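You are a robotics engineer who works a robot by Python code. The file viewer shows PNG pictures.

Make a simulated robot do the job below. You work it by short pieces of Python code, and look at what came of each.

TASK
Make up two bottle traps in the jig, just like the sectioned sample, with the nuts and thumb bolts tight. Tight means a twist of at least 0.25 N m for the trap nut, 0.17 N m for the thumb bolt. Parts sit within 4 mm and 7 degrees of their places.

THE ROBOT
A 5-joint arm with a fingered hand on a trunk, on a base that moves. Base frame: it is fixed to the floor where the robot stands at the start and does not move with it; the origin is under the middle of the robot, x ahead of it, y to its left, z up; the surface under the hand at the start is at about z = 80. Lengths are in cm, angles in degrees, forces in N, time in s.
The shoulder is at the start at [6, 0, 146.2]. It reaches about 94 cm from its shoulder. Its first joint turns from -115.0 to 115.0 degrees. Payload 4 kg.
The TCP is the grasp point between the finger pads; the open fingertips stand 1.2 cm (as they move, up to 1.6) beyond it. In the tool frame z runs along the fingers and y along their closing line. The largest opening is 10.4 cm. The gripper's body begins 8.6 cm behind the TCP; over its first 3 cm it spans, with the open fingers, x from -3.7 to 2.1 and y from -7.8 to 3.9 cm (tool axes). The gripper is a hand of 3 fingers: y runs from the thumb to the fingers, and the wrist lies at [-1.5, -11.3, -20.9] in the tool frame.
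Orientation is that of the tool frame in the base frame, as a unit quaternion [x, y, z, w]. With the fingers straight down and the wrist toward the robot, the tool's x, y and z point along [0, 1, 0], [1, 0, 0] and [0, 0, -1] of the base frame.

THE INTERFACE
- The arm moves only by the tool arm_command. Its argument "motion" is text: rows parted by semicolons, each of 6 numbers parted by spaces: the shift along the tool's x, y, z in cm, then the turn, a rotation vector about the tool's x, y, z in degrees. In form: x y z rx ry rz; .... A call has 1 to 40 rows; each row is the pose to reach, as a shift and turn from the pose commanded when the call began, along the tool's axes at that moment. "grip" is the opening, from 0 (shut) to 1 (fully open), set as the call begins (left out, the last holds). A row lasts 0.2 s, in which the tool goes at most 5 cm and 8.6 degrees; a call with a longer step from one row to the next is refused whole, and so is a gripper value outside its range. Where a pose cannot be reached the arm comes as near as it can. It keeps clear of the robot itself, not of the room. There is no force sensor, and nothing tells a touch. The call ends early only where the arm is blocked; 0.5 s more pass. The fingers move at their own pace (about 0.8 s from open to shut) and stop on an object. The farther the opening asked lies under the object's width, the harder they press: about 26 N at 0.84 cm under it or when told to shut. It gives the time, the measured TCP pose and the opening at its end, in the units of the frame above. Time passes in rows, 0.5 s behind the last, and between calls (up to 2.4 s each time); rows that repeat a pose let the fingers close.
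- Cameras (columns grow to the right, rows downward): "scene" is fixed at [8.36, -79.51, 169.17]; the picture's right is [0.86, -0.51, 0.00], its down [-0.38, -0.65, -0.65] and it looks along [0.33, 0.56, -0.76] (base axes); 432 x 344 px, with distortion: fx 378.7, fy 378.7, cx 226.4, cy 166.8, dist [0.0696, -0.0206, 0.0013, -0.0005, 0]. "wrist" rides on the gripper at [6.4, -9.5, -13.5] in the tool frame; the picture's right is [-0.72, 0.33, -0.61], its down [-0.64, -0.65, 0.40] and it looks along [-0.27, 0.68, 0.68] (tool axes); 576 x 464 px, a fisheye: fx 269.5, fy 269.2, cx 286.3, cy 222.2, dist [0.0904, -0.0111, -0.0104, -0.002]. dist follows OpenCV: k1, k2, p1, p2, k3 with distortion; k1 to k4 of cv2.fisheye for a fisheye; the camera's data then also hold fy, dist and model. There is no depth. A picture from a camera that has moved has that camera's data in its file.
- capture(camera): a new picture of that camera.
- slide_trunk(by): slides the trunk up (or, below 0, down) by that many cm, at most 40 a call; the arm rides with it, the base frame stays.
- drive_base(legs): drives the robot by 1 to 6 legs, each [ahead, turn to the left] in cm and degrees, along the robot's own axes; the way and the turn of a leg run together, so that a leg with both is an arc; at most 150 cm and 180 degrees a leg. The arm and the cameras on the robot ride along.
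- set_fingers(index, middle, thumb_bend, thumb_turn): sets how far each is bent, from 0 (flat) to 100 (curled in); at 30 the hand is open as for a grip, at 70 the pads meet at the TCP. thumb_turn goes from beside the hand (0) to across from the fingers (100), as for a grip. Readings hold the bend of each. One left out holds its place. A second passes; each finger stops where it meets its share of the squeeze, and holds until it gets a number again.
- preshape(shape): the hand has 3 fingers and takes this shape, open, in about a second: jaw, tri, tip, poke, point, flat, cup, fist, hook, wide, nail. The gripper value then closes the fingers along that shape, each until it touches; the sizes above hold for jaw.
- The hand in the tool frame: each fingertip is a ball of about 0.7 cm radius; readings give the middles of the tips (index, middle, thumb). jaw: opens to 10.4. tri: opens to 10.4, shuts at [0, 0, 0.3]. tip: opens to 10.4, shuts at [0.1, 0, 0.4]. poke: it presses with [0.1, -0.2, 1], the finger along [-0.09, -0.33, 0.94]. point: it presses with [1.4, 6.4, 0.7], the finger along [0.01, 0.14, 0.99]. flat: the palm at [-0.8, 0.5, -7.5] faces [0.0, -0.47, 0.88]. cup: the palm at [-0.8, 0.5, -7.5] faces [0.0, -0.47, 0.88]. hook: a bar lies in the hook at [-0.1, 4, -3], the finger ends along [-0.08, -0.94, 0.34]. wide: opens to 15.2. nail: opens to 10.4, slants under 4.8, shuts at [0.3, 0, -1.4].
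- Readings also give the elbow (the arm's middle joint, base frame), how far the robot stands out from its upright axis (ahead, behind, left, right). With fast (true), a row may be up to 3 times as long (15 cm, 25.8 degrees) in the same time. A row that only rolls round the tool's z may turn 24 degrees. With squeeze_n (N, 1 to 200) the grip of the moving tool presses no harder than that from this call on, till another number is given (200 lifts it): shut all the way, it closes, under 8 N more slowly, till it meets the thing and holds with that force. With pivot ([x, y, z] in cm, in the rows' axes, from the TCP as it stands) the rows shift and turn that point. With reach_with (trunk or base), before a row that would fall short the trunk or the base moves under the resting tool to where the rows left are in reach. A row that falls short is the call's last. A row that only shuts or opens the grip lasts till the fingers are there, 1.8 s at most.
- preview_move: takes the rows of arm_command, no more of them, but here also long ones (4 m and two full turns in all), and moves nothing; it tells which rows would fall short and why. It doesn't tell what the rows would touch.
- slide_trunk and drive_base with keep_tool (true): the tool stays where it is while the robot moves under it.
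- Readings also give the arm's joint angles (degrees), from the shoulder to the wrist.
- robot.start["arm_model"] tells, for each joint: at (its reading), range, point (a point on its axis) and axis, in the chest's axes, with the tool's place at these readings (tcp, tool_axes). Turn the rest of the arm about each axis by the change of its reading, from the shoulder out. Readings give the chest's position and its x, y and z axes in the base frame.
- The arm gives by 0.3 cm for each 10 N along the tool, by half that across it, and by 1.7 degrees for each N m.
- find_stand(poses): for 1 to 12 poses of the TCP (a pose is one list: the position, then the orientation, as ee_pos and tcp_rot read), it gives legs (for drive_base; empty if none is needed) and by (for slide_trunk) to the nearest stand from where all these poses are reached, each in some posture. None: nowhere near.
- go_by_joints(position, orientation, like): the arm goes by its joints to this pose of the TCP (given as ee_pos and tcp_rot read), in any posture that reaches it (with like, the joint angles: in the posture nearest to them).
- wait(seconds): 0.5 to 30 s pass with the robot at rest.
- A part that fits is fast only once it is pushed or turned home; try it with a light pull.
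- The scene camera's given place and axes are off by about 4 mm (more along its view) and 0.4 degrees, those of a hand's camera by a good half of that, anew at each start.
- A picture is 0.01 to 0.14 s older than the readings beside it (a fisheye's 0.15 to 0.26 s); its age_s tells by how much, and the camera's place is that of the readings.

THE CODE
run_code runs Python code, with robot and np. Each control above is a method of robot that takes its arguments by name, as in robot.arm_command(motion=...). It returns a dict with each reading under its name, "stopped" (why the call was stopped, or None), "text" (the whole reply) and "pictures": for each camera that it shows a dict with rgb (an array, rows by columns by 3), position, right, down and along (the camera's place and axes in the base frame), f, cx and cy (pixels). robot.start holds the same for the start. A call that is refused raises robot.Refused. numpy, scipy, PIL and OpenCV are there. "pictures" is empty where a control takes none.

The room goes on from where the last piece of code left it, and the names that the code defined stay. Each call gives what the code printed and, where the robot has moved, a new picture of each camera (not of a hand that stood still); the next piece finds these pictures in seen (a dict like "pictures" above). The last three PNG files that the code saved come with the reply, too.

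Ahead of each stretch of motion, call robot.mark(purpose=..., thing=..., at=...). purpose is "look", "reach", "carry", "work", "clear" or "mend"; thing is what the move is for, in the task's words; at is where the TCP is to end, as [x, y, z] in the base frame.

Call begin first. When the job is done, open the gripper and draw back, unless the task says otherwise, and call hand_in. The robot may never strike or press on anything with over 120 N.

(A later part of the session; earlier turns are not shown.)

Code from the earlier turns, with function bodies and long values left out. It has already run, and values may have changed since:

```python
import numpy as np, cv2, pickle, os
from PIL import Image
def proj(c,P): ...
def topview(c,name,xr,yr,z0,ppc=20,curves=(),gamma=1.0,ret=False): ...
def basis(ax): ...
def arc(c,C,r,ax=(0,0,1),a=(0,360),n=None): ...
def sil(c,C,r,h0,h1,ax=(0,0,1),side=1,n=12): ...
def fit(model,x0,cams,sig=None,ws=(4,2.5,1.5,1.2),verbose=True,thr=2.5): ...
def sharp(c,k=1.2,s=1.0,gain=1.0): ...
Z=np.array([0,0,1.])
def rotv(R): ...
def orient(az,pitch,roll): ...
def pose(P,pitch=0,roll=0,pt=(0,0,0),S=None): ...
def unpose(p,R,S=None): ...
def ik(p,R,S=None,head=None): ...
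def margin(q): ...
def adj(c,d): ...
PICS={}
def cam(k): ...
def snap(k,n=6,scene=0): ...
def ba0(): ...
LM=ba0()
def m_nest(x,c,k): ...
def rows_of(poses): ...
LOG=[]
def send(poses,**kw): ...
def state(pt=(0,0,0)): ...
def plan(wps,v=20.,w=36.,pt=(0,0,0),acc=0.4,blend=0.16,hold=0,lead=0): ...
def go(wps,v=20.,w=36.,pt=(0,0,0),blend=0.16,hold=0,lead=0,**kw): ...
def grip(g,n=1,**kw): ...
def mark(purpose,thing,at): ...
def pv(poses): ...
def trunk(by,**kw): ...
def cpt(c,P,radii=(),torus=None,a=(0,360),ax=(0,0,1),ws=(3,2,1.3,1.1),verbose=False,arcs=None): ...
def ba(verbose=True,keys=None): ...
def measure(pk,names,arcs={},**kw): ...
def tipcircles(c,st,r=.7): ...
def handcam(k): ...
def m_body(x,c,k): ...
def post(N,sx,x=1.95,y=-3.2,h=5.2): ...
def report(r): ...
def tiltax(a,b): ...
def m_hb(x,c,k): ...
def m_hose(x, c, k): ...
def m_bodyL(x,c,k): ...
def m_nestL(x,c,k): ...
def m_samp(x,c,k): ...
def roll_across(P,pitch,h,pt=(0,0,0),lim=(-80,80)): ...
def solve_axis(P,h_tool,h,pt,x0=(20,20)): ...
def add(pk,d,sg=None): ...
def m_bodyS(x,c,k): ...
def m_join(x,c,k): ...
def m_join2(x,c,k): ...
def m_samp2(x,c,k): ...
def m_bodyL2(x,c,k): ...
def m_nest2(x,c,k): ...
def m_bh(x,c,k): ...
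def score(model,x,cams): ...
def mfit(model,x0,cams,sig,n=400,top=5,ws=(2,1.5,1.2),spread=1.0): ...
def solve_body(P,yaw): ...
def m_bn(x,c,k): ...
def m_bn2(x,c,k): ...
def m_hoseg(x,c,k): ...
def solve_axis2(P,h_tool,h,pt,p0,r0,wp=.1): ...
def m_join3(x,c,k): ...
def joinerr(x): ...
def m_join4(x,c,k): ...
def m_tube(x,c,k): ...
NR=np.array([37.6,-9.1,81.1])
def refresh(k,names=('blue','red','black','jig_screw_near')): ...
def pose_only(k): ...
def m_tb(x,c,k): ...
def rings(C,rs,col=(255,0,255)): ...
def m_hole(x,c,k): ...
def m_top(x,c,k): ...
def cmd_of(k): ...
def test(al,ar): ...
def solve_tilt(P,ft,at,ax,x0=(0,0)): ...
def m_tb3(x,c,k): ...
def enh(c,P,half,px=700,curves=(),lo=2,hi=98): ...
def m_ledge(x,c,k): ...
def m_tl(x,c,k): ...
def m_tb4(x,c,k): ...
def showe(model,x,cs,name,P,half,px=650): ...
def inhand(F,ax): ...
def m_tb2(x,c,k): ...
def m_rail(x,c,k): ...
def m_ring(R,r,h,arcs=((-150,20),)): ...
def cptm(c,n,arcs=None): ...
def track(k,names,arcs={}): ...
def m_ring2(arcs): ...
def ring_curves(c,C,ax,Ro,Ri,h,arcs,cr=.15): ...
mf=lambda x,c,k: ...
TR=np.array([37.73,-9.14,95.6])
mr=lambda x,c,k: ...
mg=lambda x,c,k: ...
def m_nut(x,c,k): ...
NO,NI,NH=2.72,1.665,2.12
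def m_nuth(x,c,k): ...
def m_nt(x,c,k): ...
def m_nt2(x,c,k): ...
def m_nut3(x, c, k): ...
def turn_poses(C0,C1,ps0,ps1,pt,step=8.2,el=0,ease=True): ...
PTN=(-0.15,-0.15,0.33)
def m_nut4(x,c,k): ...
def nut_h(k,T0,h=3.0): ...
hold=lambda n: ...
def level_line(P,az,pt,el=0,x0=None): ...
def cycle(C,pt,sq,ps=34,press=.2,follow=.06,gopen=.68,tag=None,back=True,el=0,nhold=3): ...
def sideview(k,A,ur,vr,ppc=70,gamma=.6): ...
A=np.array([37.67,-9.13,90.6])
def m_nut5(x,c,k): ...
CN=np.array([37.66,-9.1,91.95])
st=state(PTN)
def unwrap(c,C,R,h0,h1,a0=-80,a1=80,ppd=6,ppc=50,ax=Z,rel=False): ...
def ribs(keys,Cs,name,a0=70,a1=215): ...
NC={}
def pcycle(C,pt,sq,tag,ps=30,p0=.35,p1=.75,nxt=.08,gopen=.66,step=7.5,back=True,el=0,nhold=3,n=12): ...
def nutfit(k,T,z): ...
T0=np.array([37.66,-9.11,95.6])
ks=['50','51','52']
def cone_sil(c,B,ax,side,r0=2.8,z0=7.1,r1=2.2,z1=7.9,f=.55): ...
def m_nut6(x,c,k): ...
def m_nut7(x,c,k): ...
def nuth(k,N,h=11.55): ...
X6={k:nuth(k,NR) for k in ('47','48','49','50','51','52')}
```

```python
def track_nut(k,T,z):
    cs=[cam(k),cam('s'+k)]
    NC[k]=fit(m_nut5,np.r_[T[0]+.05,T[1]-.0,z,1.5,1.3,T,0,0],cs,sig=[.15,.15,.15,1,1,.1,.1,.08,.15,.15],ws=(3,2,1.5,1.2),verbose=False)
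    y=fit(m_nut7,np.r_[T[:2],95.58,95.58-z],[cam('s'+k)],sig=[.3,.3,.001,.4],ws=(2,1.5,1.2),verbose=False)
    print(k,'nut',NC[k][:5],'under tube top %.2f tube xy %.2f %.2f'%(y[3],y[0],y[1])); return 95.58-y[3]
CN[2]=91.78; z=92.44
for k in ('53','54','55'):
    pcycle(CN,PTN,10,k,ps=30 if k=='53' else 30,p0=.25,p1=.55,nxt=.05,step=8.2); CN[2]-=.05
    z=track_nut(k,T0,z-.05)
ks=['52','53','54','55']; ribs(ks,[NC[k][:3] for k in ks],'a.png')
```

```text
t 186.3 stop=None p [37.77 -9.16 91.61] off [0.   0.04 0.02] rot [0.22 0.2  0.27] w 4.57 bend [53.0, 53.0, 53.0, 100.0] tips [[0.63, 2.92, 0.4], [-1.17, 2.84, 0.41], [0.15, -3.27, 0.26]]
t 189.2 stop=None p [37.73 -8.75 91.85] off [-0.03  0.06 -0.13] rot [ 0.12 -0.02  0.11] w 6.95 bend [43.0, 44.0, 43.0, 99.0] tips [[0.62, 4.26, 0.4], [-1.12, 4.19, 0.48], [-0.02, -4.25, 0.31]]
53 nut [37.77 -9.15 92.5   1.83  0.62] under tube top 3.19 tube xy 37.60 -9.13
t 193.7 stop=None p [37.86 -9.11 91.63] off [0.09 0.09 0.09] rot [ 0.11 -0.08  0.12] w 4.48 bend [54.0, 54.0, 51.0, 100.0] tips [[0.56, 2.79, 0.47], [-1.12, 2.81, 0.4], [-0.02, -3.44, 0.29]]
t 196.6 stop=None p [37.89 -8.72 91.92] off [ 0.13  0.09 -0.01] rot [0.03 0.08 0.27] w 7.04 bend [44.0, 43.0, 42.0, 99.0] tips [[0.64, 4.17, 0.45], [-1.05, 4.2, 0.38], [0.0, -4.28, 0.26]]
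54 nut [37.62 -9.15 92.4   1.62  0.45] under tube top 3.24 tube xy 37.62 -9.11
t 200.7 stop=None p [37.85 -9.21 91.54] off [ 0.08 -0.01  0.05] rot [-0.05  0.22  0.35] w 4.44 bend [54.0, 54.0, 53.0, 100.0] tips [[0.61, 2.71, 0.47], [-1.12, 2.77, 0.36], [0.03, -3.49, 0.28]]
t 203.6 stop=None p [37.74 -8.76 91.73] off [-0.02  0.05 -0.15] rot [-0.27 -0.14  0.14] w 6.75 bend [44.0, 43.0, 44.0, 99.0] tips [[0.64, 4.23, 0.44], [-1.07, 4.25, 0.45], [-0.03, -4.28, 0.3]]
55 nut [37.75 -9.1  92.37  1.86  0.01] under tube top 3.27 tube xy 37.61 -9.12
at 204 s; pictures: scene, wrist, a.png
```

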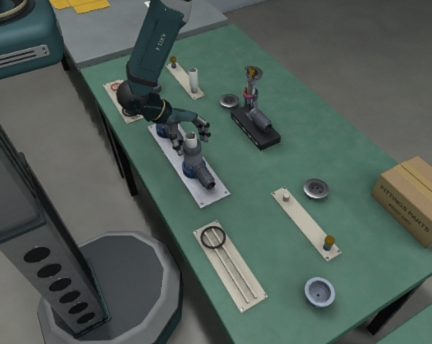

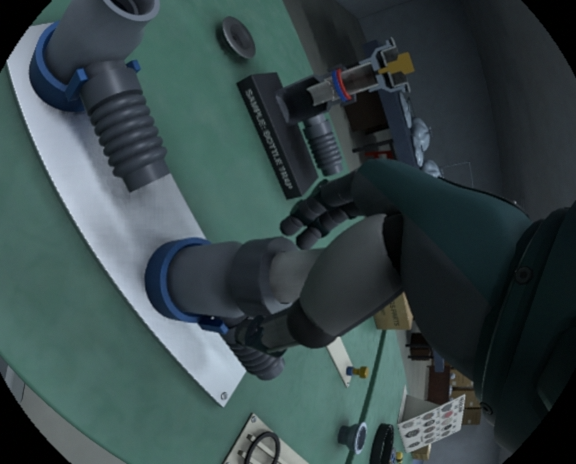

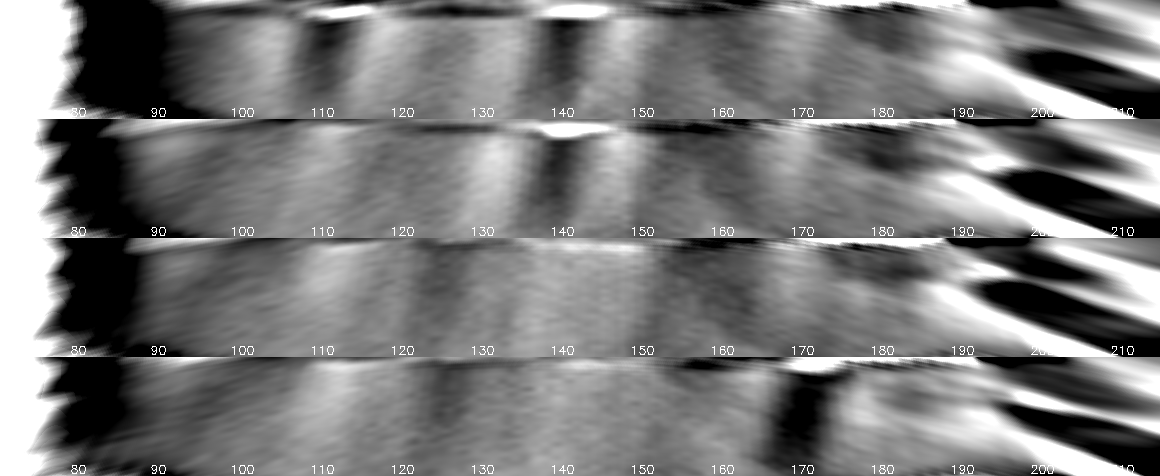

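```python
for k in ('56','57'):
    pcycle(CN,PTN,10,k,ps=30,p0=.15,p1=.35,nxt=.05,step=8.2); CN[2]-=.05
    z=track_nut(k,T0,z-.05)
ks=['55','56','57']; ribs(ks,[NC[k][:3] for k in ks],'a.png')
```

```text
t 207.7 stop=None p [37.78 -9.07 91.53] off [ 0.01  0.13 -0.11] rot [ 0.07 -0.22 -0.03] w 4.48 bend [54.0, 54.0, 53.0, 100.0] tips [[0.73, 2.76, 0.33], [-1.04, 2.84, 0.38], [0.02, -3.44, 0.28]]
t 210.6 stop=None p [37.69 -8.85 91.76] off [-0.07 -0.04 -0.07] rot [-0.12  0.03  0.08] w 6.93 bend [43.0, 43.0, 44.0, 99.0] tips [[0.68, 4.22, 0.38], [-1.07, 4.16, 0.38], [-0.03, -4.29, 0.34]]
56 nut [37.72 -9.09 92.3   1.35  0.98] under tube top 3.29 tube xy 37.63 -9.13
t 214.8 stop=None p [37.78 -9.25 91.67] off [ 0.01 -0.05  0.08] rot [ 0.32  0.14 -0.1 ] w 4.46 bend [54.0, 55.0, 53.0, 100.0] tips [[0.69, 2.73, 0.42], [-1.19, 2.68, 0.28], [-0.08, -3.38, 0.3]]
t 217.6 stop=None p [37.77 -8.9  91.77] off [ 0.02 -0.09 -0.01] rot [-0.05  0.12  0.02] w 6.98 bend [43.0, 44.0, 43.0, 99.0] tips [[0.57, 4.17, 0.42], [-1.11, 4.11, 0.39], [-0.18, -4.28, 0.36]]
57 nut [37.84 -9.16 92.39  1.93  0.1 ] under tube top 3.32 tube xy 37.63 -9.13
at 218 s; pictures: scene, wrist, a.png
```

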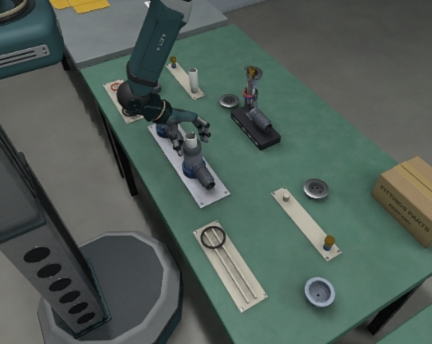

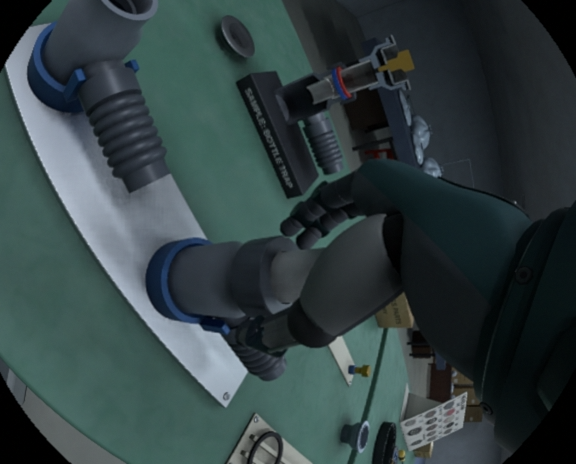

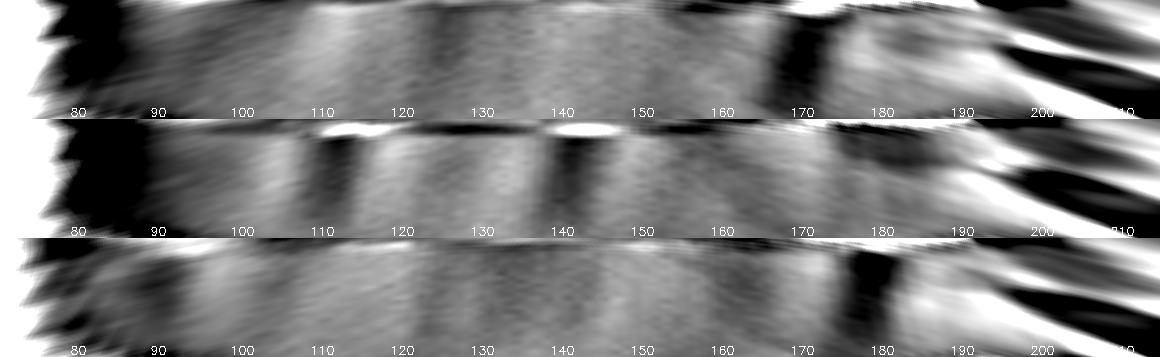

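```python
k='58'
pcycle(CN,PTN,10,k,ps=30,p0=.1,p1=.25,nxt=.0,step=8.2)
z=track_nut(k,T0,z-.03)
ks=['56','57','58']; ribs(ks,[NC[k][:3] for k in ks],'a.png')
Image.fromarray(np.hstack([enh(cam(k),NR+8*Z,9,440)[1] for k in ('56e','57e','58e')])).save('b.png')
```

```text
t 221.8 stop=None p [37.88 -9.17 91.63] off [ 0.11  0.03 -0.01] rot [0.28 0.13 0.11] w 4.44 bend [54.0, 55.0, 52.0, 100.0] tips [[0.61, 2.78, 0.42], [-1.06, 2.71, 0.4], [0.09, -3.43, 0.29]]
t 224.7 stop=None p [37.93 -8.76 91.56] off [ 0.17  0.05 -0.22] rot [-0.06  0.15  0.22] w 7.07 bend [44.0, 43.0, 43.0, 99.0] tips [[0.59, 4.18, 0.43], [-1.11, 4.23, 0.37], [-0.02, -4.34, 0.28]]
58 nut [37.72 -9.02 92.15  1.54  0.65] under tube top 3.39 tube xy 37.61 -9.13
at 225 s; pictures: scene, wrist, a.png, b.png
```

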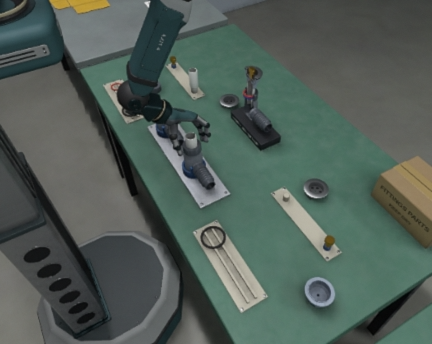

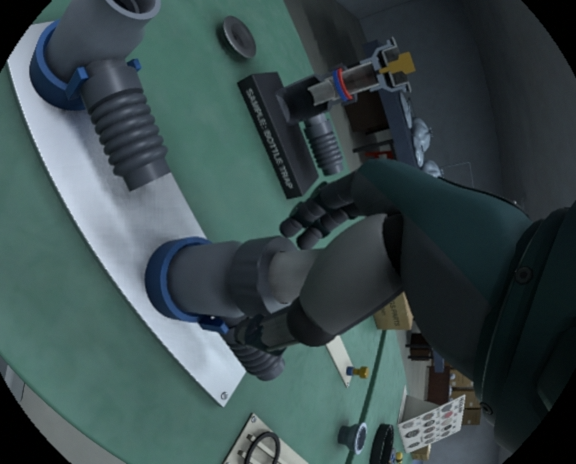

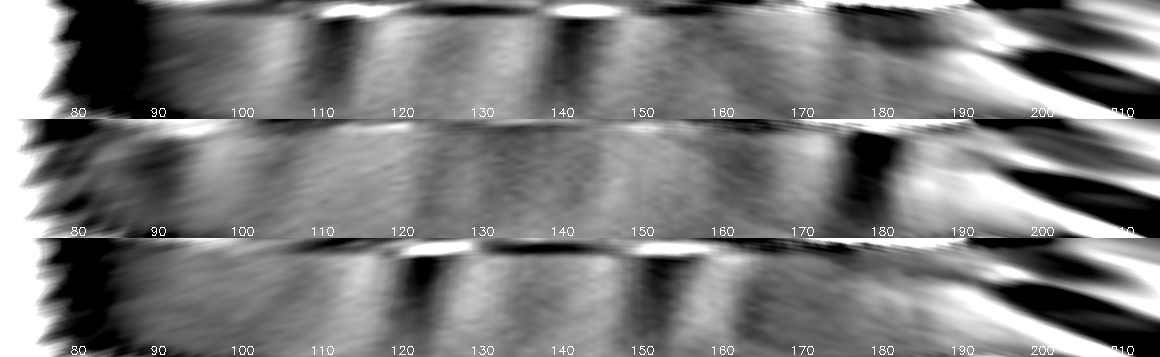

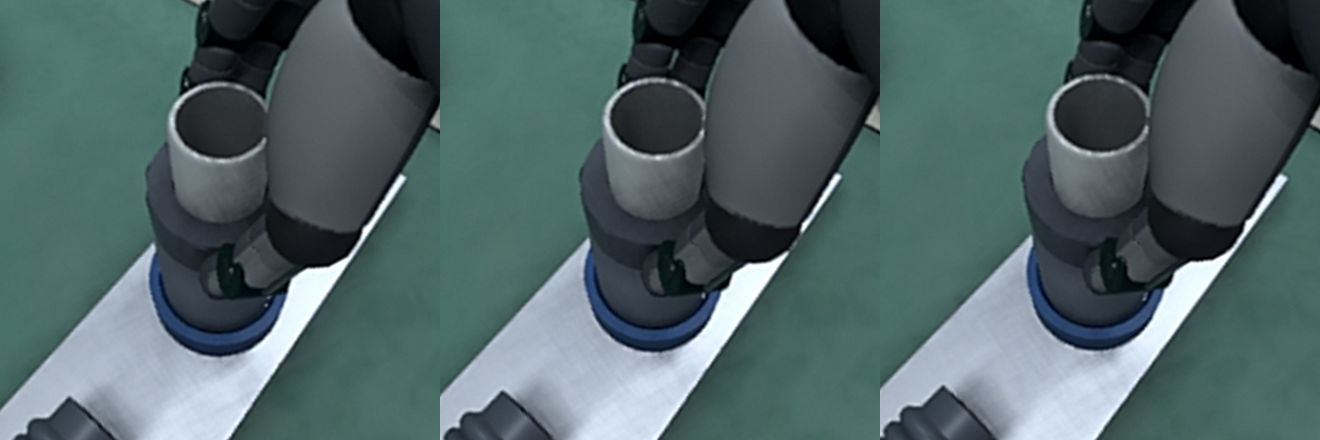

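```python
CN[2]=91.45
k='59'
pcycle(CN,PTN,10,k,ps=30,p0=.1,p1=.25,nxt=.0,step=8.2)
z=track_nut(k,T0,z-.03)
ks=['53','58','59']; ribs(ks,[NC[k][:3] for k in ks],'a.png')
```

```text
t 229.1 stop=None p [37.69 -9.41 91.54] off [-0.08 -0.21 -0.02] rot [0.13 0.19 0.12] w 4.48 bend [55.0, 55.0, 53.0, 100.0] tips [[0.61, 2.7, 0.34], [-1.1, 2.65, 0.39], [0.14, -3.48, 0.29]]
t 232.0 stop=None p [37.86 -8.69 91.71] off [0.1  0.12 0.01] rot [0.12 0.01 0.25] w 6.83 bend [43.0, 44.0, 44.0, 99.0] tips [[0.63, 4.25, 0.4], [-1.12, 4.19, 0.38], [0.01, -4.27, 0.34]]
59 nut [37.75 -9.2  92.27  1.6   0.68] under tube top 3.44 tube xy 37.63 -9.13
at 232 s; pictures: scene, wrist, a.png
```

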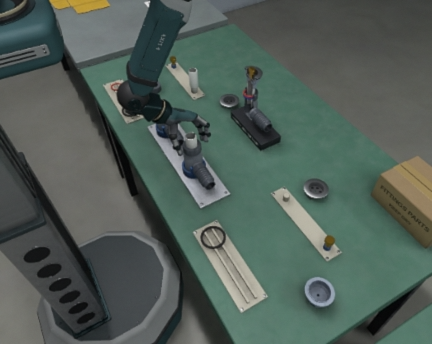

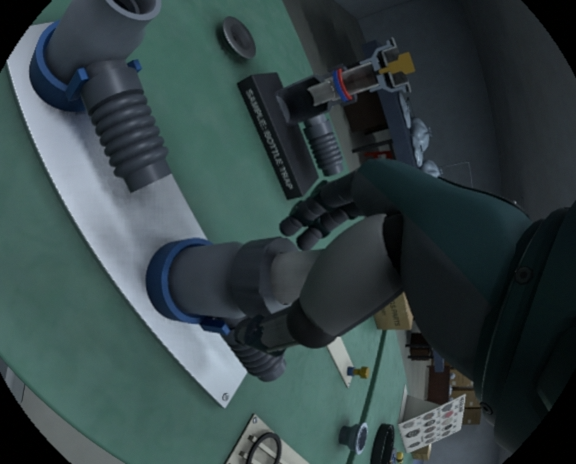

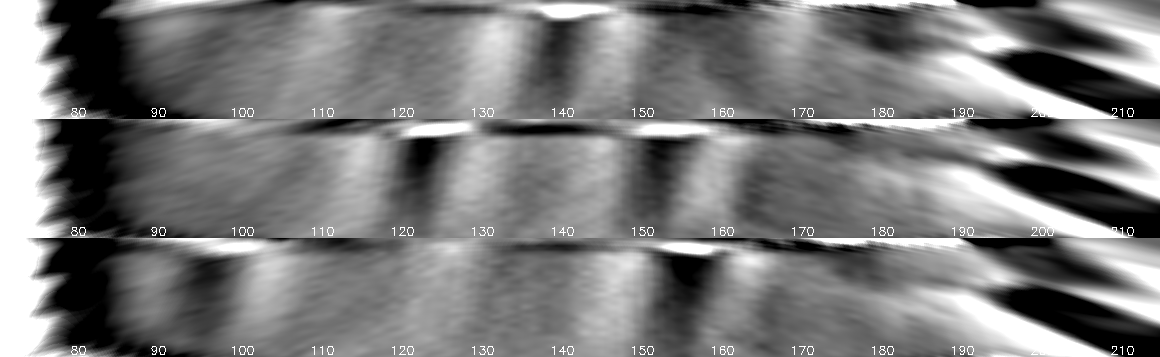

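```python
k='60'
pcycle(CN,PTN,10,k,ps=30,p0=.1,p1=.25,nxt=.0,step=8.2)
z=track_nut(k,T0,z-.03)
ks=['54','59','60']; ribs(ks,[NC[k][:3] for k in ks],'a.png')
```

```text
t 236.3 stop=None p [37.92 -9.22 91.66] off [ 0.15 -0.02  0.1 ] rot [-0.01 -0.13  0.22] w 4.45 bend [55.0, 55.0, 53.0, 100.0] tips [[0.63, 2.65, 0.36], [-1.22, 2.68, 0.33], [0.06, -3.5, 0.28]]
t 239.3 stop=None p [37.79 -8.91 91.6 ] off [ 0.03 -0.1  -0.1 ] rot [-0.11 -0.12  0.12] w 7.05 bend [43.0, 43.0, 43.0, 99.0] tips [[0.57, 4.25, 0.36], [-1.11, 4.33, 0.34], [0.06, -4.2, 0.36]]
60 nut [37.81 -9.12 92.2   1.57  0.09] under tube top 3.47 tube xy 37.60 -9.14
at 239 s; pictures: scene, wrist, a.png
```

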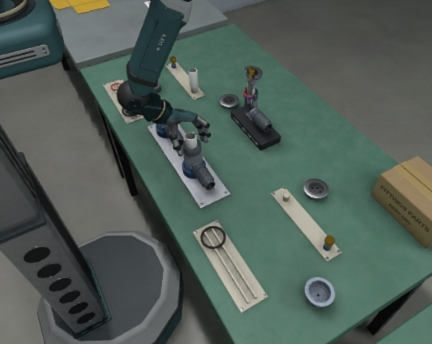

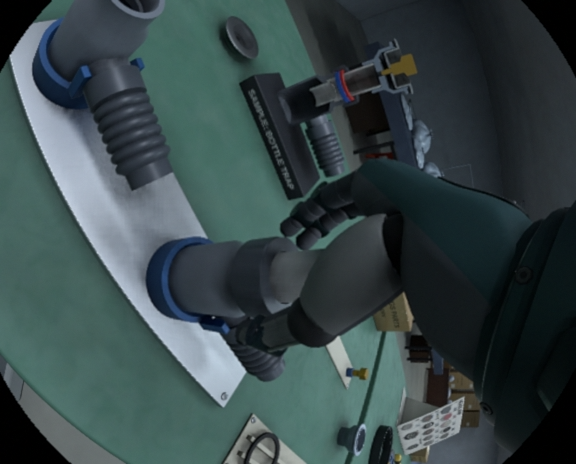

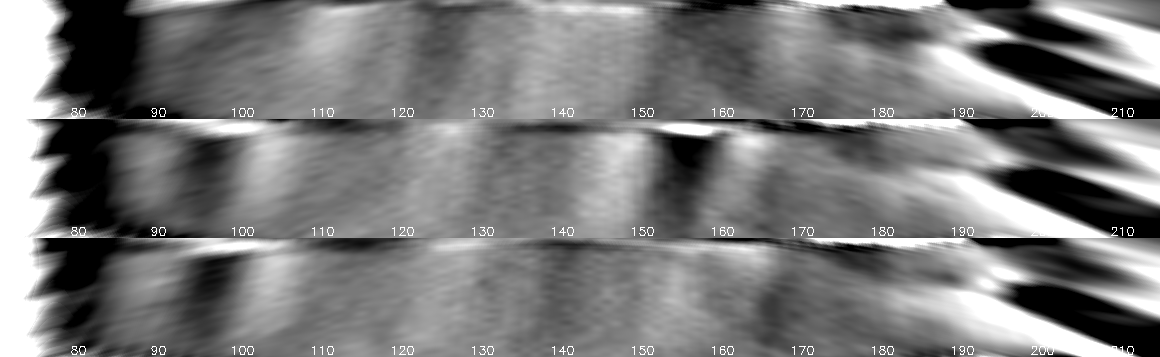

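```python
CN[2]=91.4
k='61'
pcycle(CN,PTN,10,k,ps=30,p0=.1,p1=.25,nxt=.0,step=8.2)
z=track_nut(k,T0,z-.03)
ks=['55','60','61']; ribs(ks,[NC[k][:3] for k in ks],'a.png')
```

```text
t 243.6 stop=None p [37.83 -9.2  91.46] off [ 0.06  0.   -0.05] rot [-0.08  0.11  0.06] w 4.41 bend [54.0, 55.0, 52.0, 100.0] tips [[0.65, 2.8, 0.45], [-1.09, 2.7, 0.25], [-0.05, -3.44, 0.33]]
t 246.5 stop=None p [37.9  -8.89 91.67] off [ 0.15 -0.08  0.02] rot [-0.2  -0.02  0.22] w 6.92 bend [44.0, 44.0, 43.0, 99.0] tips [[0.58, 4.24, 0.45], [-1.1, 4.08, 0.45], [-0.03, -4.18, 0.28]]
61 nut [37.79 -9.24 92.22  1.66  0.53] under tube top 3.53 tube xy 37.59 -9.14
at 247 s; pictures: scene, wrist, a.png
```

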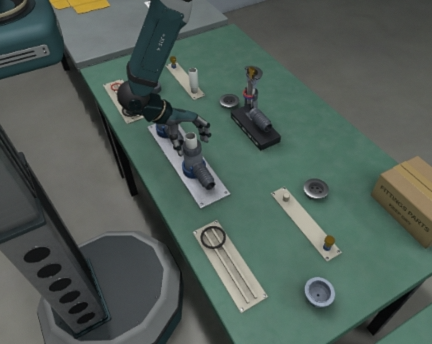

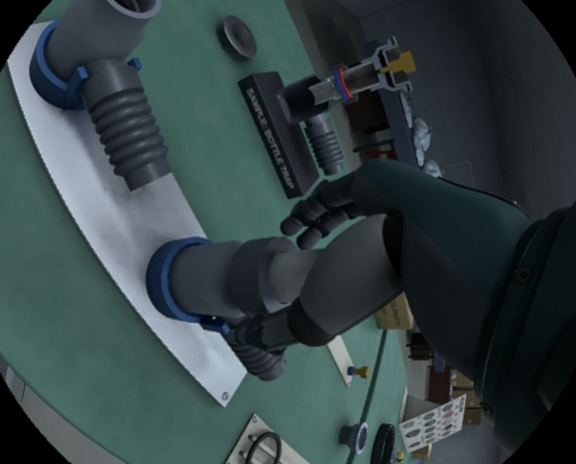

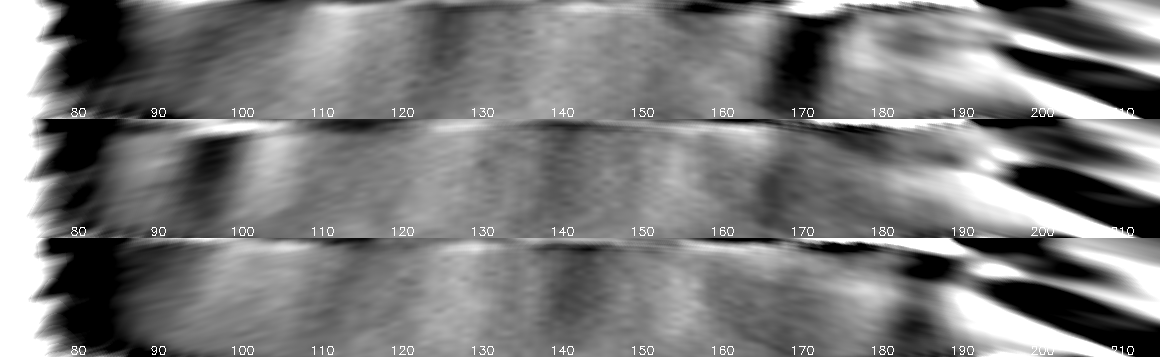

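```python
CN[2]=91.35
k='62'
pcycle(CN,PTN,10,k,ps=30,p0=.1,p1=.25,nxt=.0,step=8.2)
z=track_nut(k,T0,z-.03)
ks=['56','61','62']; ribs(ks,[NC[k][:3] for k in ks],'a.png')
```

```text
t 250.5 stop=None p [37.83 -9.27 91.48] off [ 0.06 -0.07  0.02] rot [ 0.06 -0.2  -0.05] w 4.46 bend [54.0, 55.0, 52.0, 100.0] tips [[0.59, 2.84, 0.45], [-1.14, 2.66, 0.39], [0.12, -3.45, 0.29]]
t 253.3 stop=None p [37.92 -8.96 91.56] off [ 0.17 -0.15 -0.04] rot [-0.04  0.14  0.09] w 7.03 bend [43.0, 43.0, 43.0, 99.0] tips [[0.58, 4.25, 0.34], [-1.14, 4.22, 0.51], [0.02, -4.21, 0.24]]
62 nut [37.73 -9.3  92.13  1.64  1.87] under tube top 3.55 tube xy 37.62 -9.15
at 253 s; pictures: scene, wrist, a.png
```

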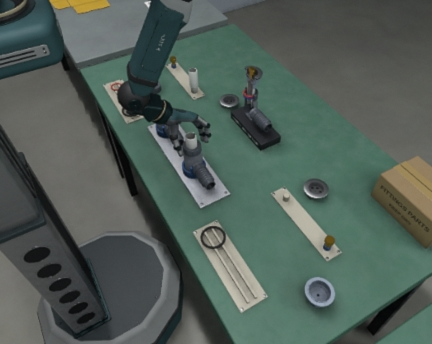

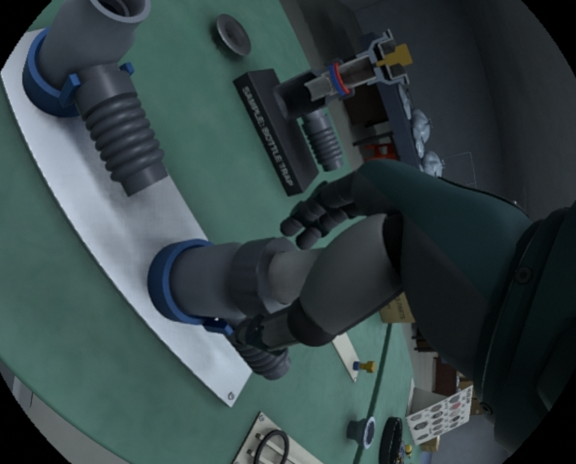

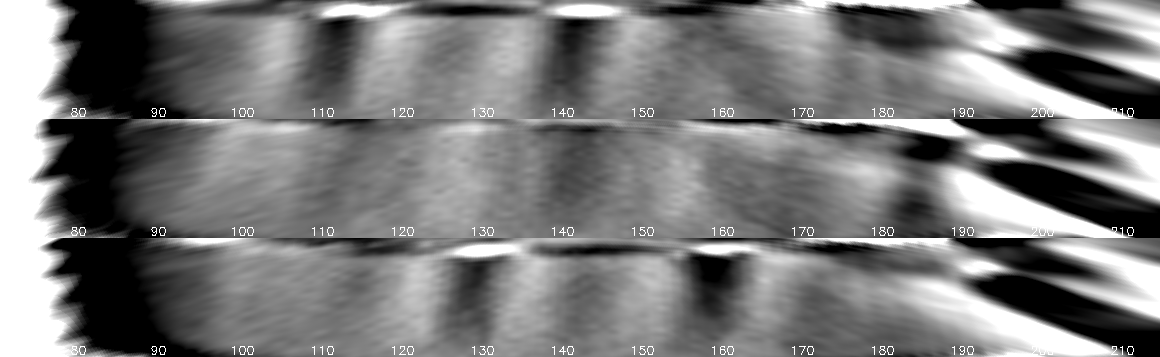

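```python
k='63'
pcycle(CN,PTN,10,k,ps=30,p0=.1,p1=.25,nxt=.0,step=8.2)
z=track_nut(k,T0,z-.03)
ks=['57','62','63']; ribs(ks,[NC[k][:3] for k in ks],'a.png')
```

```text
t 257.5 stop=None p [37.77 -9.26 91.44] off [ 0.   -0.06 -0.02] rot [ 0.11  0.06 -0.12] w 4.31 bend [54.0, 55.0, 51.0, 100.0] tips [[0.63, 2.77, 0.44], [-1.11, 2.63, 0.37], [0.02, -3.42, 0.28]]
t 260.4 stop=None p [37.94 -8.9  91.52] off [ 0.18 -0.09 -0.08] rot [-0.2  -0.02  0.23] w 7.08 bend [43.0, 43.0, 42.0, 99.0] tips [[0.62, 4.24, 0.39], [-1.21, 4.16, 0.46], [-0.01, -4.29, 0.33]]
63 nut [37.67 -9.2  92.05  1.64  0.44] under tube top 3.57 tube xy 37.59 -9.16
at 260 s; pictures: scene, wrist, a.png
```

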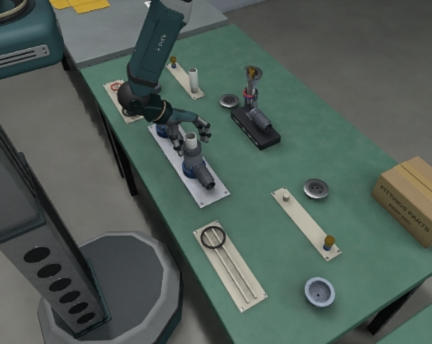

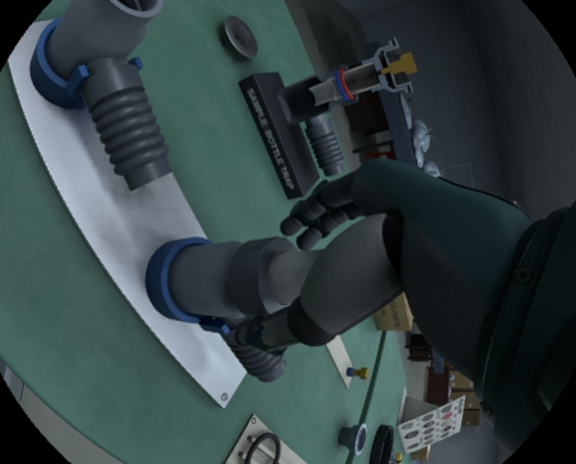

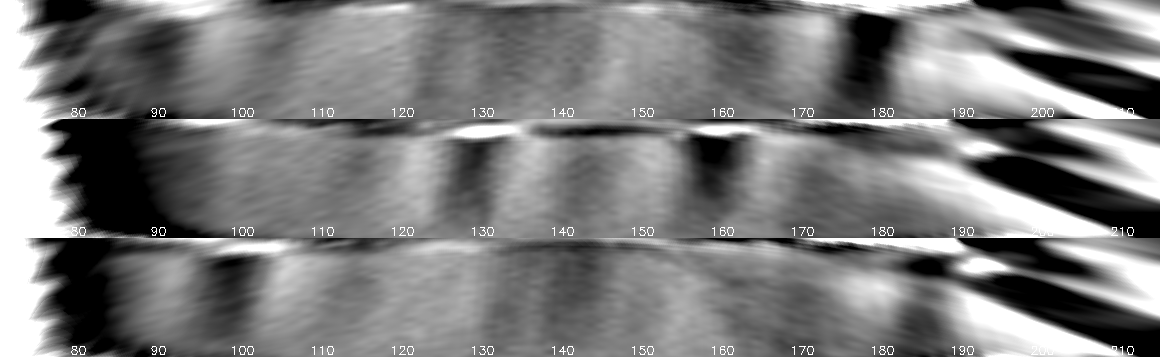

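```python
print(NC, CN, PTN, T0, z, state(PTN))
print({k:np.round(v,2) for k,v in LM.items()})
print(list(PICS))
```

```text
{'47': array([37.64, -9.19, 92.69,  1.48,  1.46, 37.61, -9.12, 95.59, -0.  , -0.01]), '48': array([37.59, -9.21, 92.58,  2.08,  1.55, 37.6 , -9.12, 95.57, -0.02,  0.05]), '49': array([37.84, -9.14, 92.74,  1.98, -0.29, 37.72, -9.02, 95.6 , -0.14, -0.12]), '50': array([37.78, -9.18, 92.64,  1.41,  3.02, 37.68, -9.05, 95.6 , -0.12, -0.09]), '51': array([37.74, -9.12, 92.52,  2.39,  0.21, 37.68, -9.02, 95.57, -0.07, -0.08]), '52': array([37.68, -9.01, 92.38,  1.5 ,  1.64, 37.69, -8.96, 95.56, -0.05, -0.11]), '53': array([37.77, -9.15, 92.5 ,  1.83,  0.62, 37.68, -9.03, 95.59, -0.09, -0.08]), '54': array([37.62, -9.15, 92.4 ,  1.62,  0.45, 37.61, -9.1 , 95.59,  0.  , -0.02]), '55': array([37.75, -9.1 , 92.37,  1.86,  0.01, 37.67, -9.02, 95.58, -0.07, -0.07]), '56': array([37.72, -9.09, 92.3 ,  1.35,  0.98, 37.66, -9.02, 95.57, -0.04, -0.08]), '57': array([37.84, -9.16, 92.39,  1.93,  0.1 , 37.72, -9.  , 95.59, -0.12, -0.1 ]), '58': array([37.72, -9.02, 92.15,  1.54,  0.65, 37.67, -8.97, 95.56, -0.05, -0.11]), '59': array([37.75, -9.2 , 92.27,  1.6 ,  0.68, 37.65, -9.09, 95.61, -0.05, -0.06]), '60': array([37.81, -9.12, 92.2 ,  1.57,  0.09, 37.69, -9.03, 95.59, -0.11, -0.1 ]), '61': array([37.79, -9.24, 92.22,  1.66,  0.53, 37.65, -9.1 , 95.61, -0.1 , -0.07]), '62': array([37.73, -9.3 , 92.13,  1.64,  1.87, 37.63, -9.15, 95.6 , -0.04,  0.01]), '63': array([37.67, -9.2 , 92.05,  1.64,  0.44, 37.59, -9.11, 95.57, -0.02, -0.02])} [37.66 -9.1  91.35] (-0.15, -0.15, 0.33) [37.66 -9.11 95.6 ] 92.013820618349 [ 37.66  -9.1   91.35  -5.01 -33.24]
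{'jig_screw_far': array([ 41.64, -21.6 ,  81.05]), 'jig_screw_near': array([ 33.65, -21.61,  81.06]), 'jig_corner_far': array([ 42.61, -22.59,  80.87]), 'jig_corner_near': array([ 32.75, -22.64,  80.9 ]), 'ringb_screw_nl': array([ 27.95, -28.71,  80.41]), 'ringb_screw_nr': array([ 27.92, -52.46,  80.42]), 'ringb_screw_fr': array([ 34.35, -52.41,  80.42]), 'tubeb_screw_nl': array([ 53.75, -28.7 ,  80.4 ]), 'blue': array([ 31.12, -41.14,  81.33]), 'red': array([ 31.12, -48.08,  81.3 ]), 'body_top': array([ 45.72, -31.4 ,  89.59]), 'tube_top': array([ 55.6 , -32.11,  89.78]), 'bolt_top': array([ 55.66, -50.04,  84.45]), 'nut_top': array([ 47.68, -45.  ,  82.12]), 'samp_bot_r': array([ 60.17, -12.03,  80.28]), 'samp_top_r': array([ 60.37, -12.08,  82.8 ]), 'samp_top_l': array([60.26,  6.82, 82.81]), 'hose2_small': array([47.39, -2.35, 82.23]), 'black': array([ 31.14, -32.87,  81.4 ]), 'strainer': array([ 64.9, -33.6,  82.3]), 'tubeb_screw_fl': array([ 57.46, -28.7 ,  80.45]), 'tubeb_screw_nr': array([ 53.72, -52.37,  80.41]), 'ringb_screw_fl': array([ 34.34, -28.68,  80.4 ]), 'samp_bot_l': array([60.12,  6.63, 80.28]), 'samp_top_br': array([ 68.15, -12.07,  82.8 ]), 'samp_top_bl': array([68.18,  6.69, 82.8 ]), 'tubebL_screw_nr': array([53.89, 22.49, 80.38]), 'tubebL_screw_fr': array([57.62, 22.45, 80.41]), 'redL': array([31.29, 41.93, 81.31]), 'blueL': array([31.27, 34.97, 81.35]), 'blackL': array([31.25, 26.69, 81.3 ]), 'nutL_top': array([43.28, 35.13, 82.2 ]), 'cupL_top': array([44.05, 44.97, 84.46]), 'boltL_top': array([55.83, 44.07, 84.5 ]), 'bodyL_top': array([41.88, 25.44, 89.77]), 'jigL_screw_near': array([33.68, 15.36, 81.04])}
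['0', 's0', '1', 's1', '2', 's2', '3', 's3', '4', 's4', '5', 's5', '6', '7', 's7', '8', 's8', '9', 's9', '10', 's10', '11', 's11', '12', 's12', '13', 's13', '14', 's14', '15', 's15', '16', 's16', '17', 's17', '18', 's18', '19', 's19', '20', 's20', '21', '22', 's22', '23', 's23', '24', 's24', '25', 's25', '26', 's26', '27', 's27', '28', 's28', '29', 's29', '30', 's30', '31', '32', '33', '34', 's34', '35', 's35', '36', 's36', '37', '38', 's38', '39', 's39', '40', 's40', '41', '42', 's42', '43', 's43', '44', 's44', '45', 's45', '46', 's46', '47', 's47', '48e', '48', 's48', '49e', '49', 's49', '50e', '50', 's50', '51e', '51', 's51', '52e', '52', 's52', '53e', '53', 's53', '54e', '54', 's54', '55e', '55', 's55', '56e', '56', 's56', '57e', '57', 's57', '58e', '58', 's58', '59e', '59', 's59', '60e', '60', 's60', '61e', '61', 's61', '62e', '62', 's62', '63e', '63', 's63']
at 260 s; pictures: none, as the robot has not moved
```

```python
mark('work','trap nut',CN)
k='64'; pcycle(CN,PTN,10,k,ps=30,p0=.1,p1=.25,nxt=0,step=8.2); z=track_nut(k,T0,z-.03); ks=['61','62','63','64']; ribs(ks,[NC[k][:3] for k in ks],'a.png')
```

```text
t 264.7 stop=None p [37.72 -9.25 91.62] off [-0.05 -0.05  0.16] rot [-0.22 -0.21  0.15] w 4.36 bend [54.0, 55.0, 51.0, 100.0] tips [[0.59, 2.7, 0.4], [-1.09, 2.62, 0.4], [-0.01, -3.46, 0.26]]
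t 267.6 stop=None p [37.82 -8.84 91.47] off [ 0.06 -0.03 -0.13] rot [0.12 0.01 0.25] w 7.18 bend [43.0, 43.0, 43.0, 99.0] tips [[0.66, 4.03, 0.45], [-1.05, 4.24, 0.42], [-0.04, -4.31, 0.3]]
64 nut [37.73 -9.21 92.06  1.47  0.85] under tube top 3.59 tube xy 37.60 -9.15
at 268 s; pictures: scene, wrist, a.png
```

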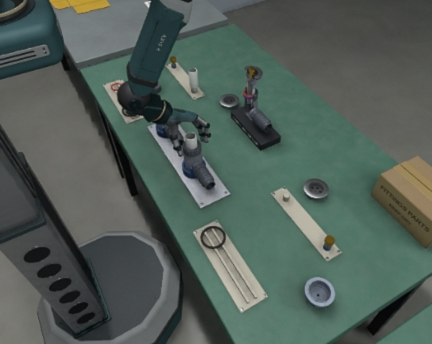

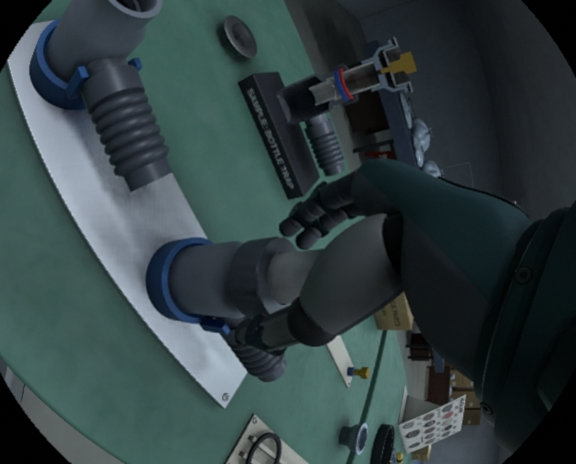

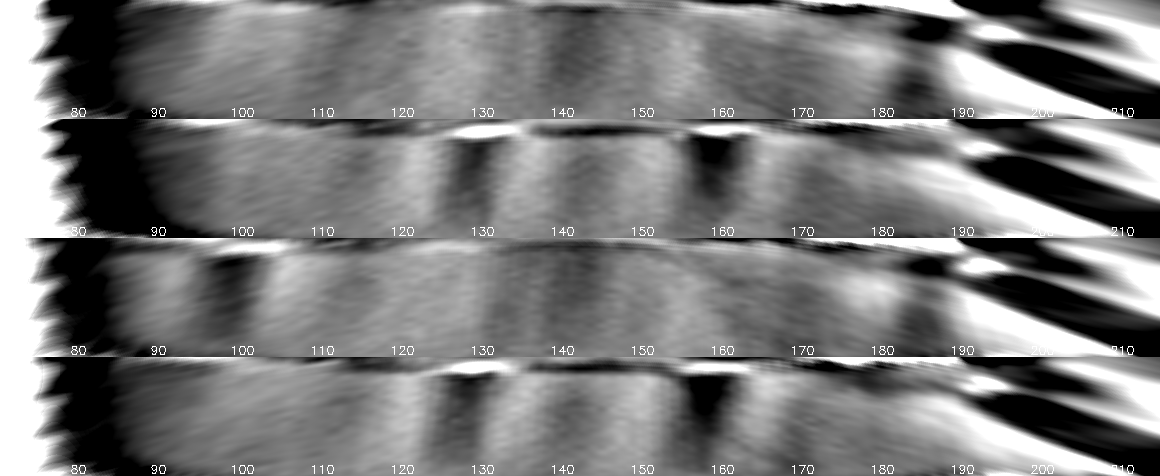

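```python
k='65'; pcycle(CN,PTN,10,k,ps=30,p0=.1,p1=.25,nxt=0.03,step=8.2); z=track_nut(k,T0,z-.03); ks=['62','63','64','65']; ribs(ks,[NC[k][:3] for k in ks],'a.png')
```

```text
t 271.8 stop=None p [37.8  -9.17 91.54] off [0.03 0.03 0.08] rot [ 0.22 -0.04  0.12] w 4.40 bend [55.0, 55.0, 52.0, 100.0] tips [[0.56, 2.61, 0.38], [-1.12, 2.67, 0.44], [0.03, -3.38, 0.31]]
t 274.6 stop=None p [37.98 -8.79 91.43] off [ 0.23  0.02 -0.14] rot [-0.04 -0.01  0.22] w 6.88 bend [44.0, 43.0, 43.0, 99.0] tips [[0.59, 4.16, 0.41], [-1.1, 4.17, 0.42], [0.01, -4.26, 0.25]]
65 nut [37.61 -9.23 91.96  1.29  1.67] under tube top 3.63 tube xy 37.60 -9.13
at 275 s; pictures: scene, wrist, a.png
```

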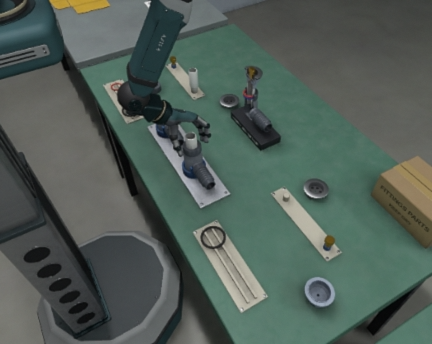

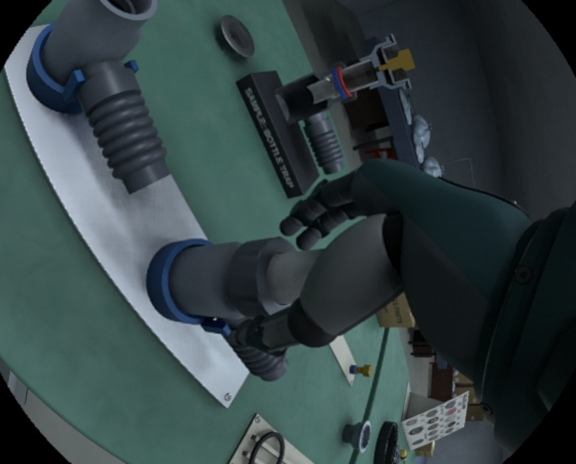

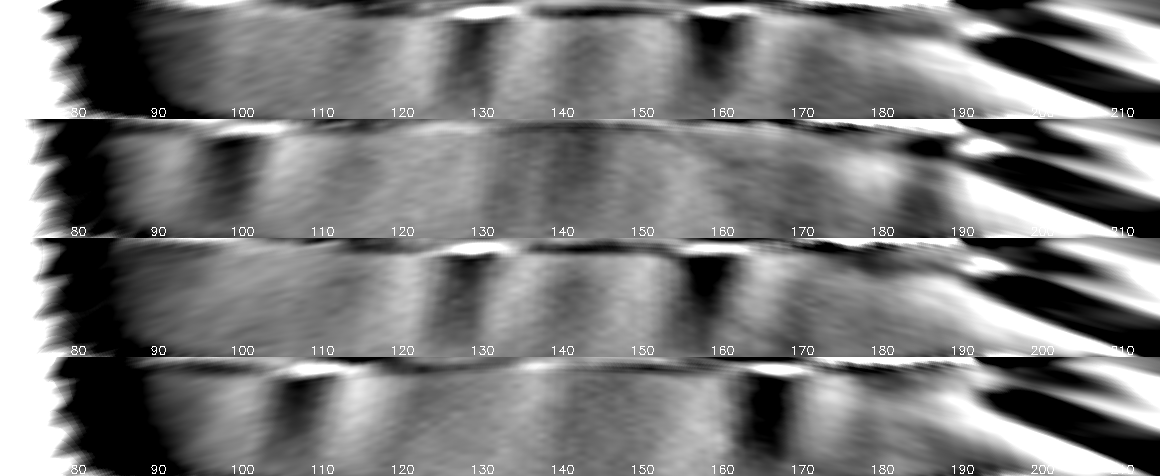

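```python
k='66'; pcycle(CN,PTN,10,k,ps=30,p0=.12,p1=.25,nxt=0.03,step=8.2); z=track_nut(k,T0,z-.02); ks=['63','64','65','66']; ribs(ks,[NC[k][:3] for k in ks],'a.png')
```

```text
t 278.8 stop=None p [38.09 -8.98 91.51] off [0.32 0.22 0.05] rot [-0.05 -0.16  0.43] w 4.45 bend [55.0, 53.0, 52.0, 100.0] tips [[0.8, 2.55, 0.38], [-1.14, 2.95, 0.45], [0.02, -3.42, 0.31]]
t 281.7 stop=None p [37.83 -8.85 91.37] off [ 0.07 -0.04 -0.2 ] rot [0.03 0.02 0.01] w 7.06 bend [43.0, 43.0, 43.0, 99.0] tips [[0.68, 4.21, 0.37], [-1.17, 4.18, 0.38], [-0.06, -4.39, 0.29]]
66 nut [37.7  -9.16 92.    1.61  0.68] under tube top 3.64 tube xy 37.60 -9.14
at 282 s; pictures: scene, wrist, a.png
```

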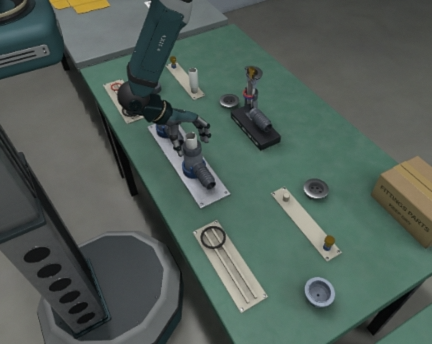

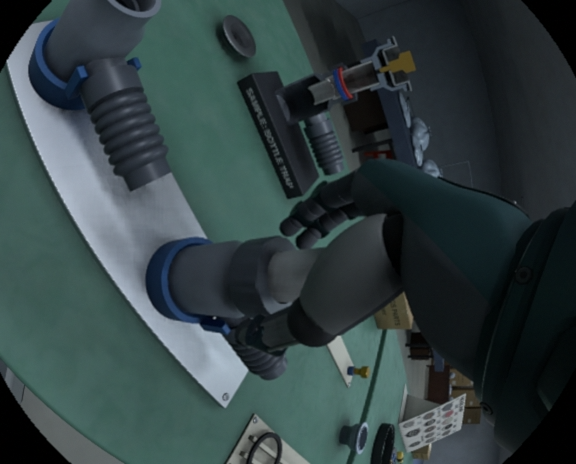

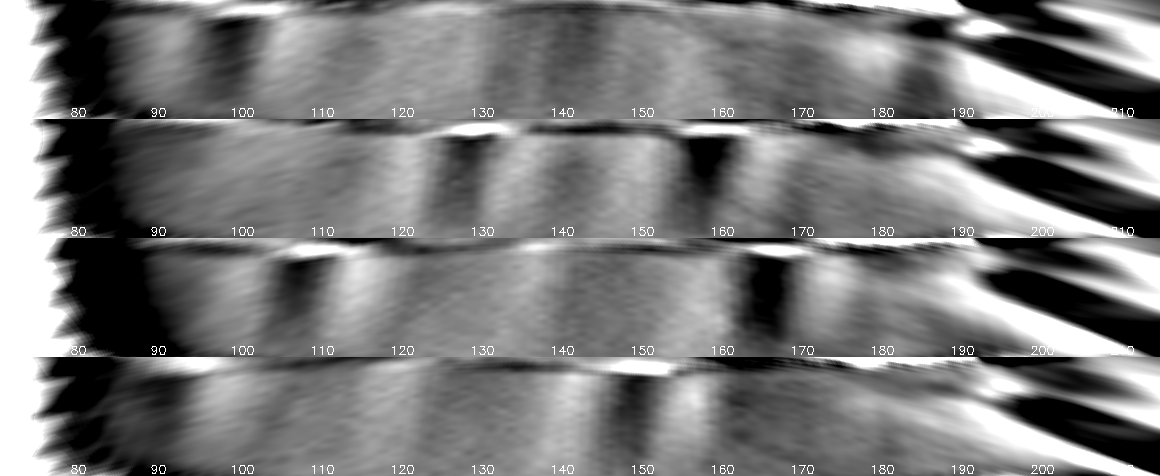

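```python
mark('work','trap nut',CN)
C=np.array(CN,float); v0=state(PTN)[3:]
W=turn_poses(C-.12*Z,C-.2*Z,30,-5,PTN,step=6)
r=send(hold(3)+[pose(C-.1*Z,*v0,PTN)]+W,grip=0,squeeze_n=15)
snap('67e',8,scene=10)
k='67e'; ks=['65','66','67e']; ribs(ks,[NC['66'][:3]]*3,'a.png')
```

```text
t 285.6 stop=None p [38.05 -8.71 91.46] off [ 0.2   0.33 -0.03] rot [-0.16  0.03  0.74] w 4.19 bend [56.0, 54.0, 54.0, 98.0] tips [[0.63, 2.59, 0.38], [-1.21, 2.79, 0.43], [0.3, -3.27, 0.28]]
at 286 s; pictures: scene, wrist, a.png
```

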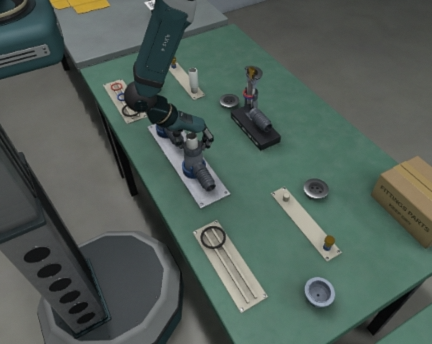

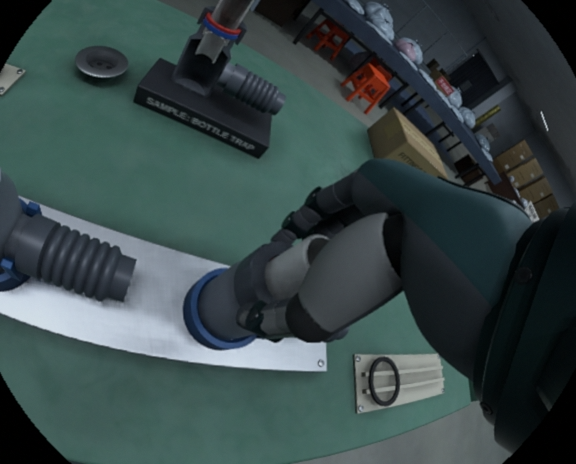

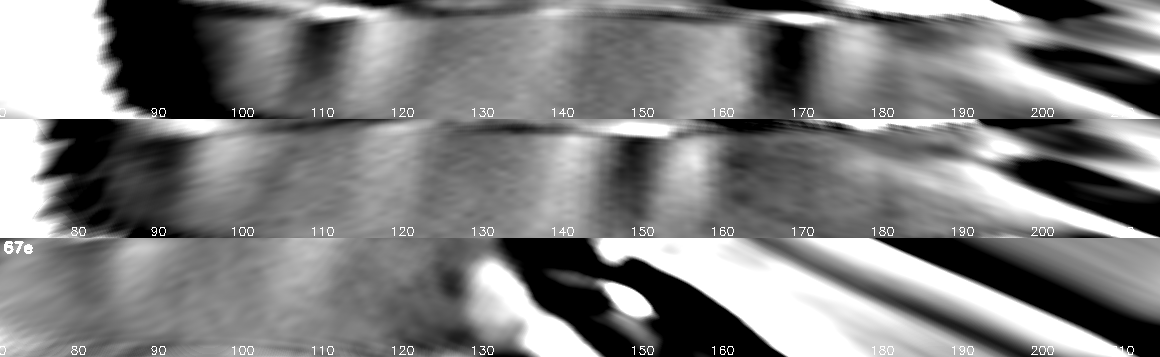

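```python
for cmd,st in LOG[-24:]:
    if st['gripper_width']<5: print('%.1f'%st['t'],np.round(cmd['R'].T@(st['p']-cmd['p']),2),np.round(rotv(st['R']@cmd['R'].T),2),st['gripper_width'],st['bend'])
CUPR=np.array([45.5,-60,84.6])
ims=[enh(cam(k),CUPR-1.5*Z,6,480)[1] for k in ('s67e','5','21','36')]
Image.fromarray(np.vstack([np.hstack(ims[:2]),np.hstack(ims[2:])])).save('a.png')
CUPL=np.array([43.94,45.04,84.57])
ds=sorted((np.linalg.norm(cam(k)['position']-CUPL),k) for k in PICS if k[0]!='s' and 20<proj(cam(k),CUPL)[0][0]<556 and 20<proj(cam(k),CUPL)[0][1]<444); print(ds[:8])
ims=[enh(cam(k),CUPL-1.5*Z,6,480)[1] for d,k in ds[:4]]
Image.fromarray(np.vstack([np.hstack(ims[:2]),np.hstack(ims[2:])])).save('b.png')
```

```text
207.7 [ 0.05 -0.09  0.14] [ 0.07 -0.22 -0.03] 4.48 [54.0, 54.0, 53.0, 100.0]
214.8 [ 0.01  0.04 -0.08] [ 0.32  0.14 -0.1 ] 4.46 [54.0, 55.0, 53.0, 100.0]
221.8 [0.09 0.05 0.05] [0.28 0.13 0.11] 4.44 [54.0, 55.0, 52.0, 100.0]
229.1 [-0.19  0.1  -0.05] [0.13 0.19 0.12] 4.48 [55.0, 55.0, 53.0, 100.0]
236.3 [ 0.13  0.11 -0.05] [-0.01 -0.13  0.22] 4.45 [55.0, 55.0, 53.0, 100.0]
243.6 [0.02 0.04 0.07] [-0.08  0.11  0.06] 4.41 [54.0, 55.0, 52.0, 100.0]
250.5 [ 0.01  0.09 -0.02] [ 0.06 -0.2  -0.05] 4.46 [54.0, 55.0, 52.0, 100.0]
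257.5 [-0.04  0.04  0.01] [ 0.11  0.06 -0.12] 4.31 [54.0, 55.0, 51.0, 100.0]
264.7 [-0.    0.   -0.17] [-0.22 -0.21  0.15] 4.36 [54.0, 55.0, 51.0, 100.0]
271.8 [ 0.07 -0.   -0.06] [ 0.22 -0.04  0.12] 4.4 [55.0, 55.0, 52.0, 100.0]
278.8 [0.38 0.04 0.1 ] [-0.05 -0.16  0.43] 4.45 [55.0, 53.0, 52.0, 100.0]
285.6 [0.38 0.05 0.05] [-0.16  0.03  0.74] 4.19 [56.0, 54.0, 54.0, 98.0]
[(np.float64(25.640628757295456), '11'), (np.float64(32.97309500088935), '10')]
Traceback (most recent call last):
  File "code111", line 9, in <module>
    Image.fromarray(np.vstack([np.hstack(ims[:2]),np.hstack(ims[2:])])).save('b.png')
                                                  ~~~~~~~~~^^^^^^^^^
ValueError: need at least one array to concatenate
at 286 s; pictures: a.png
```

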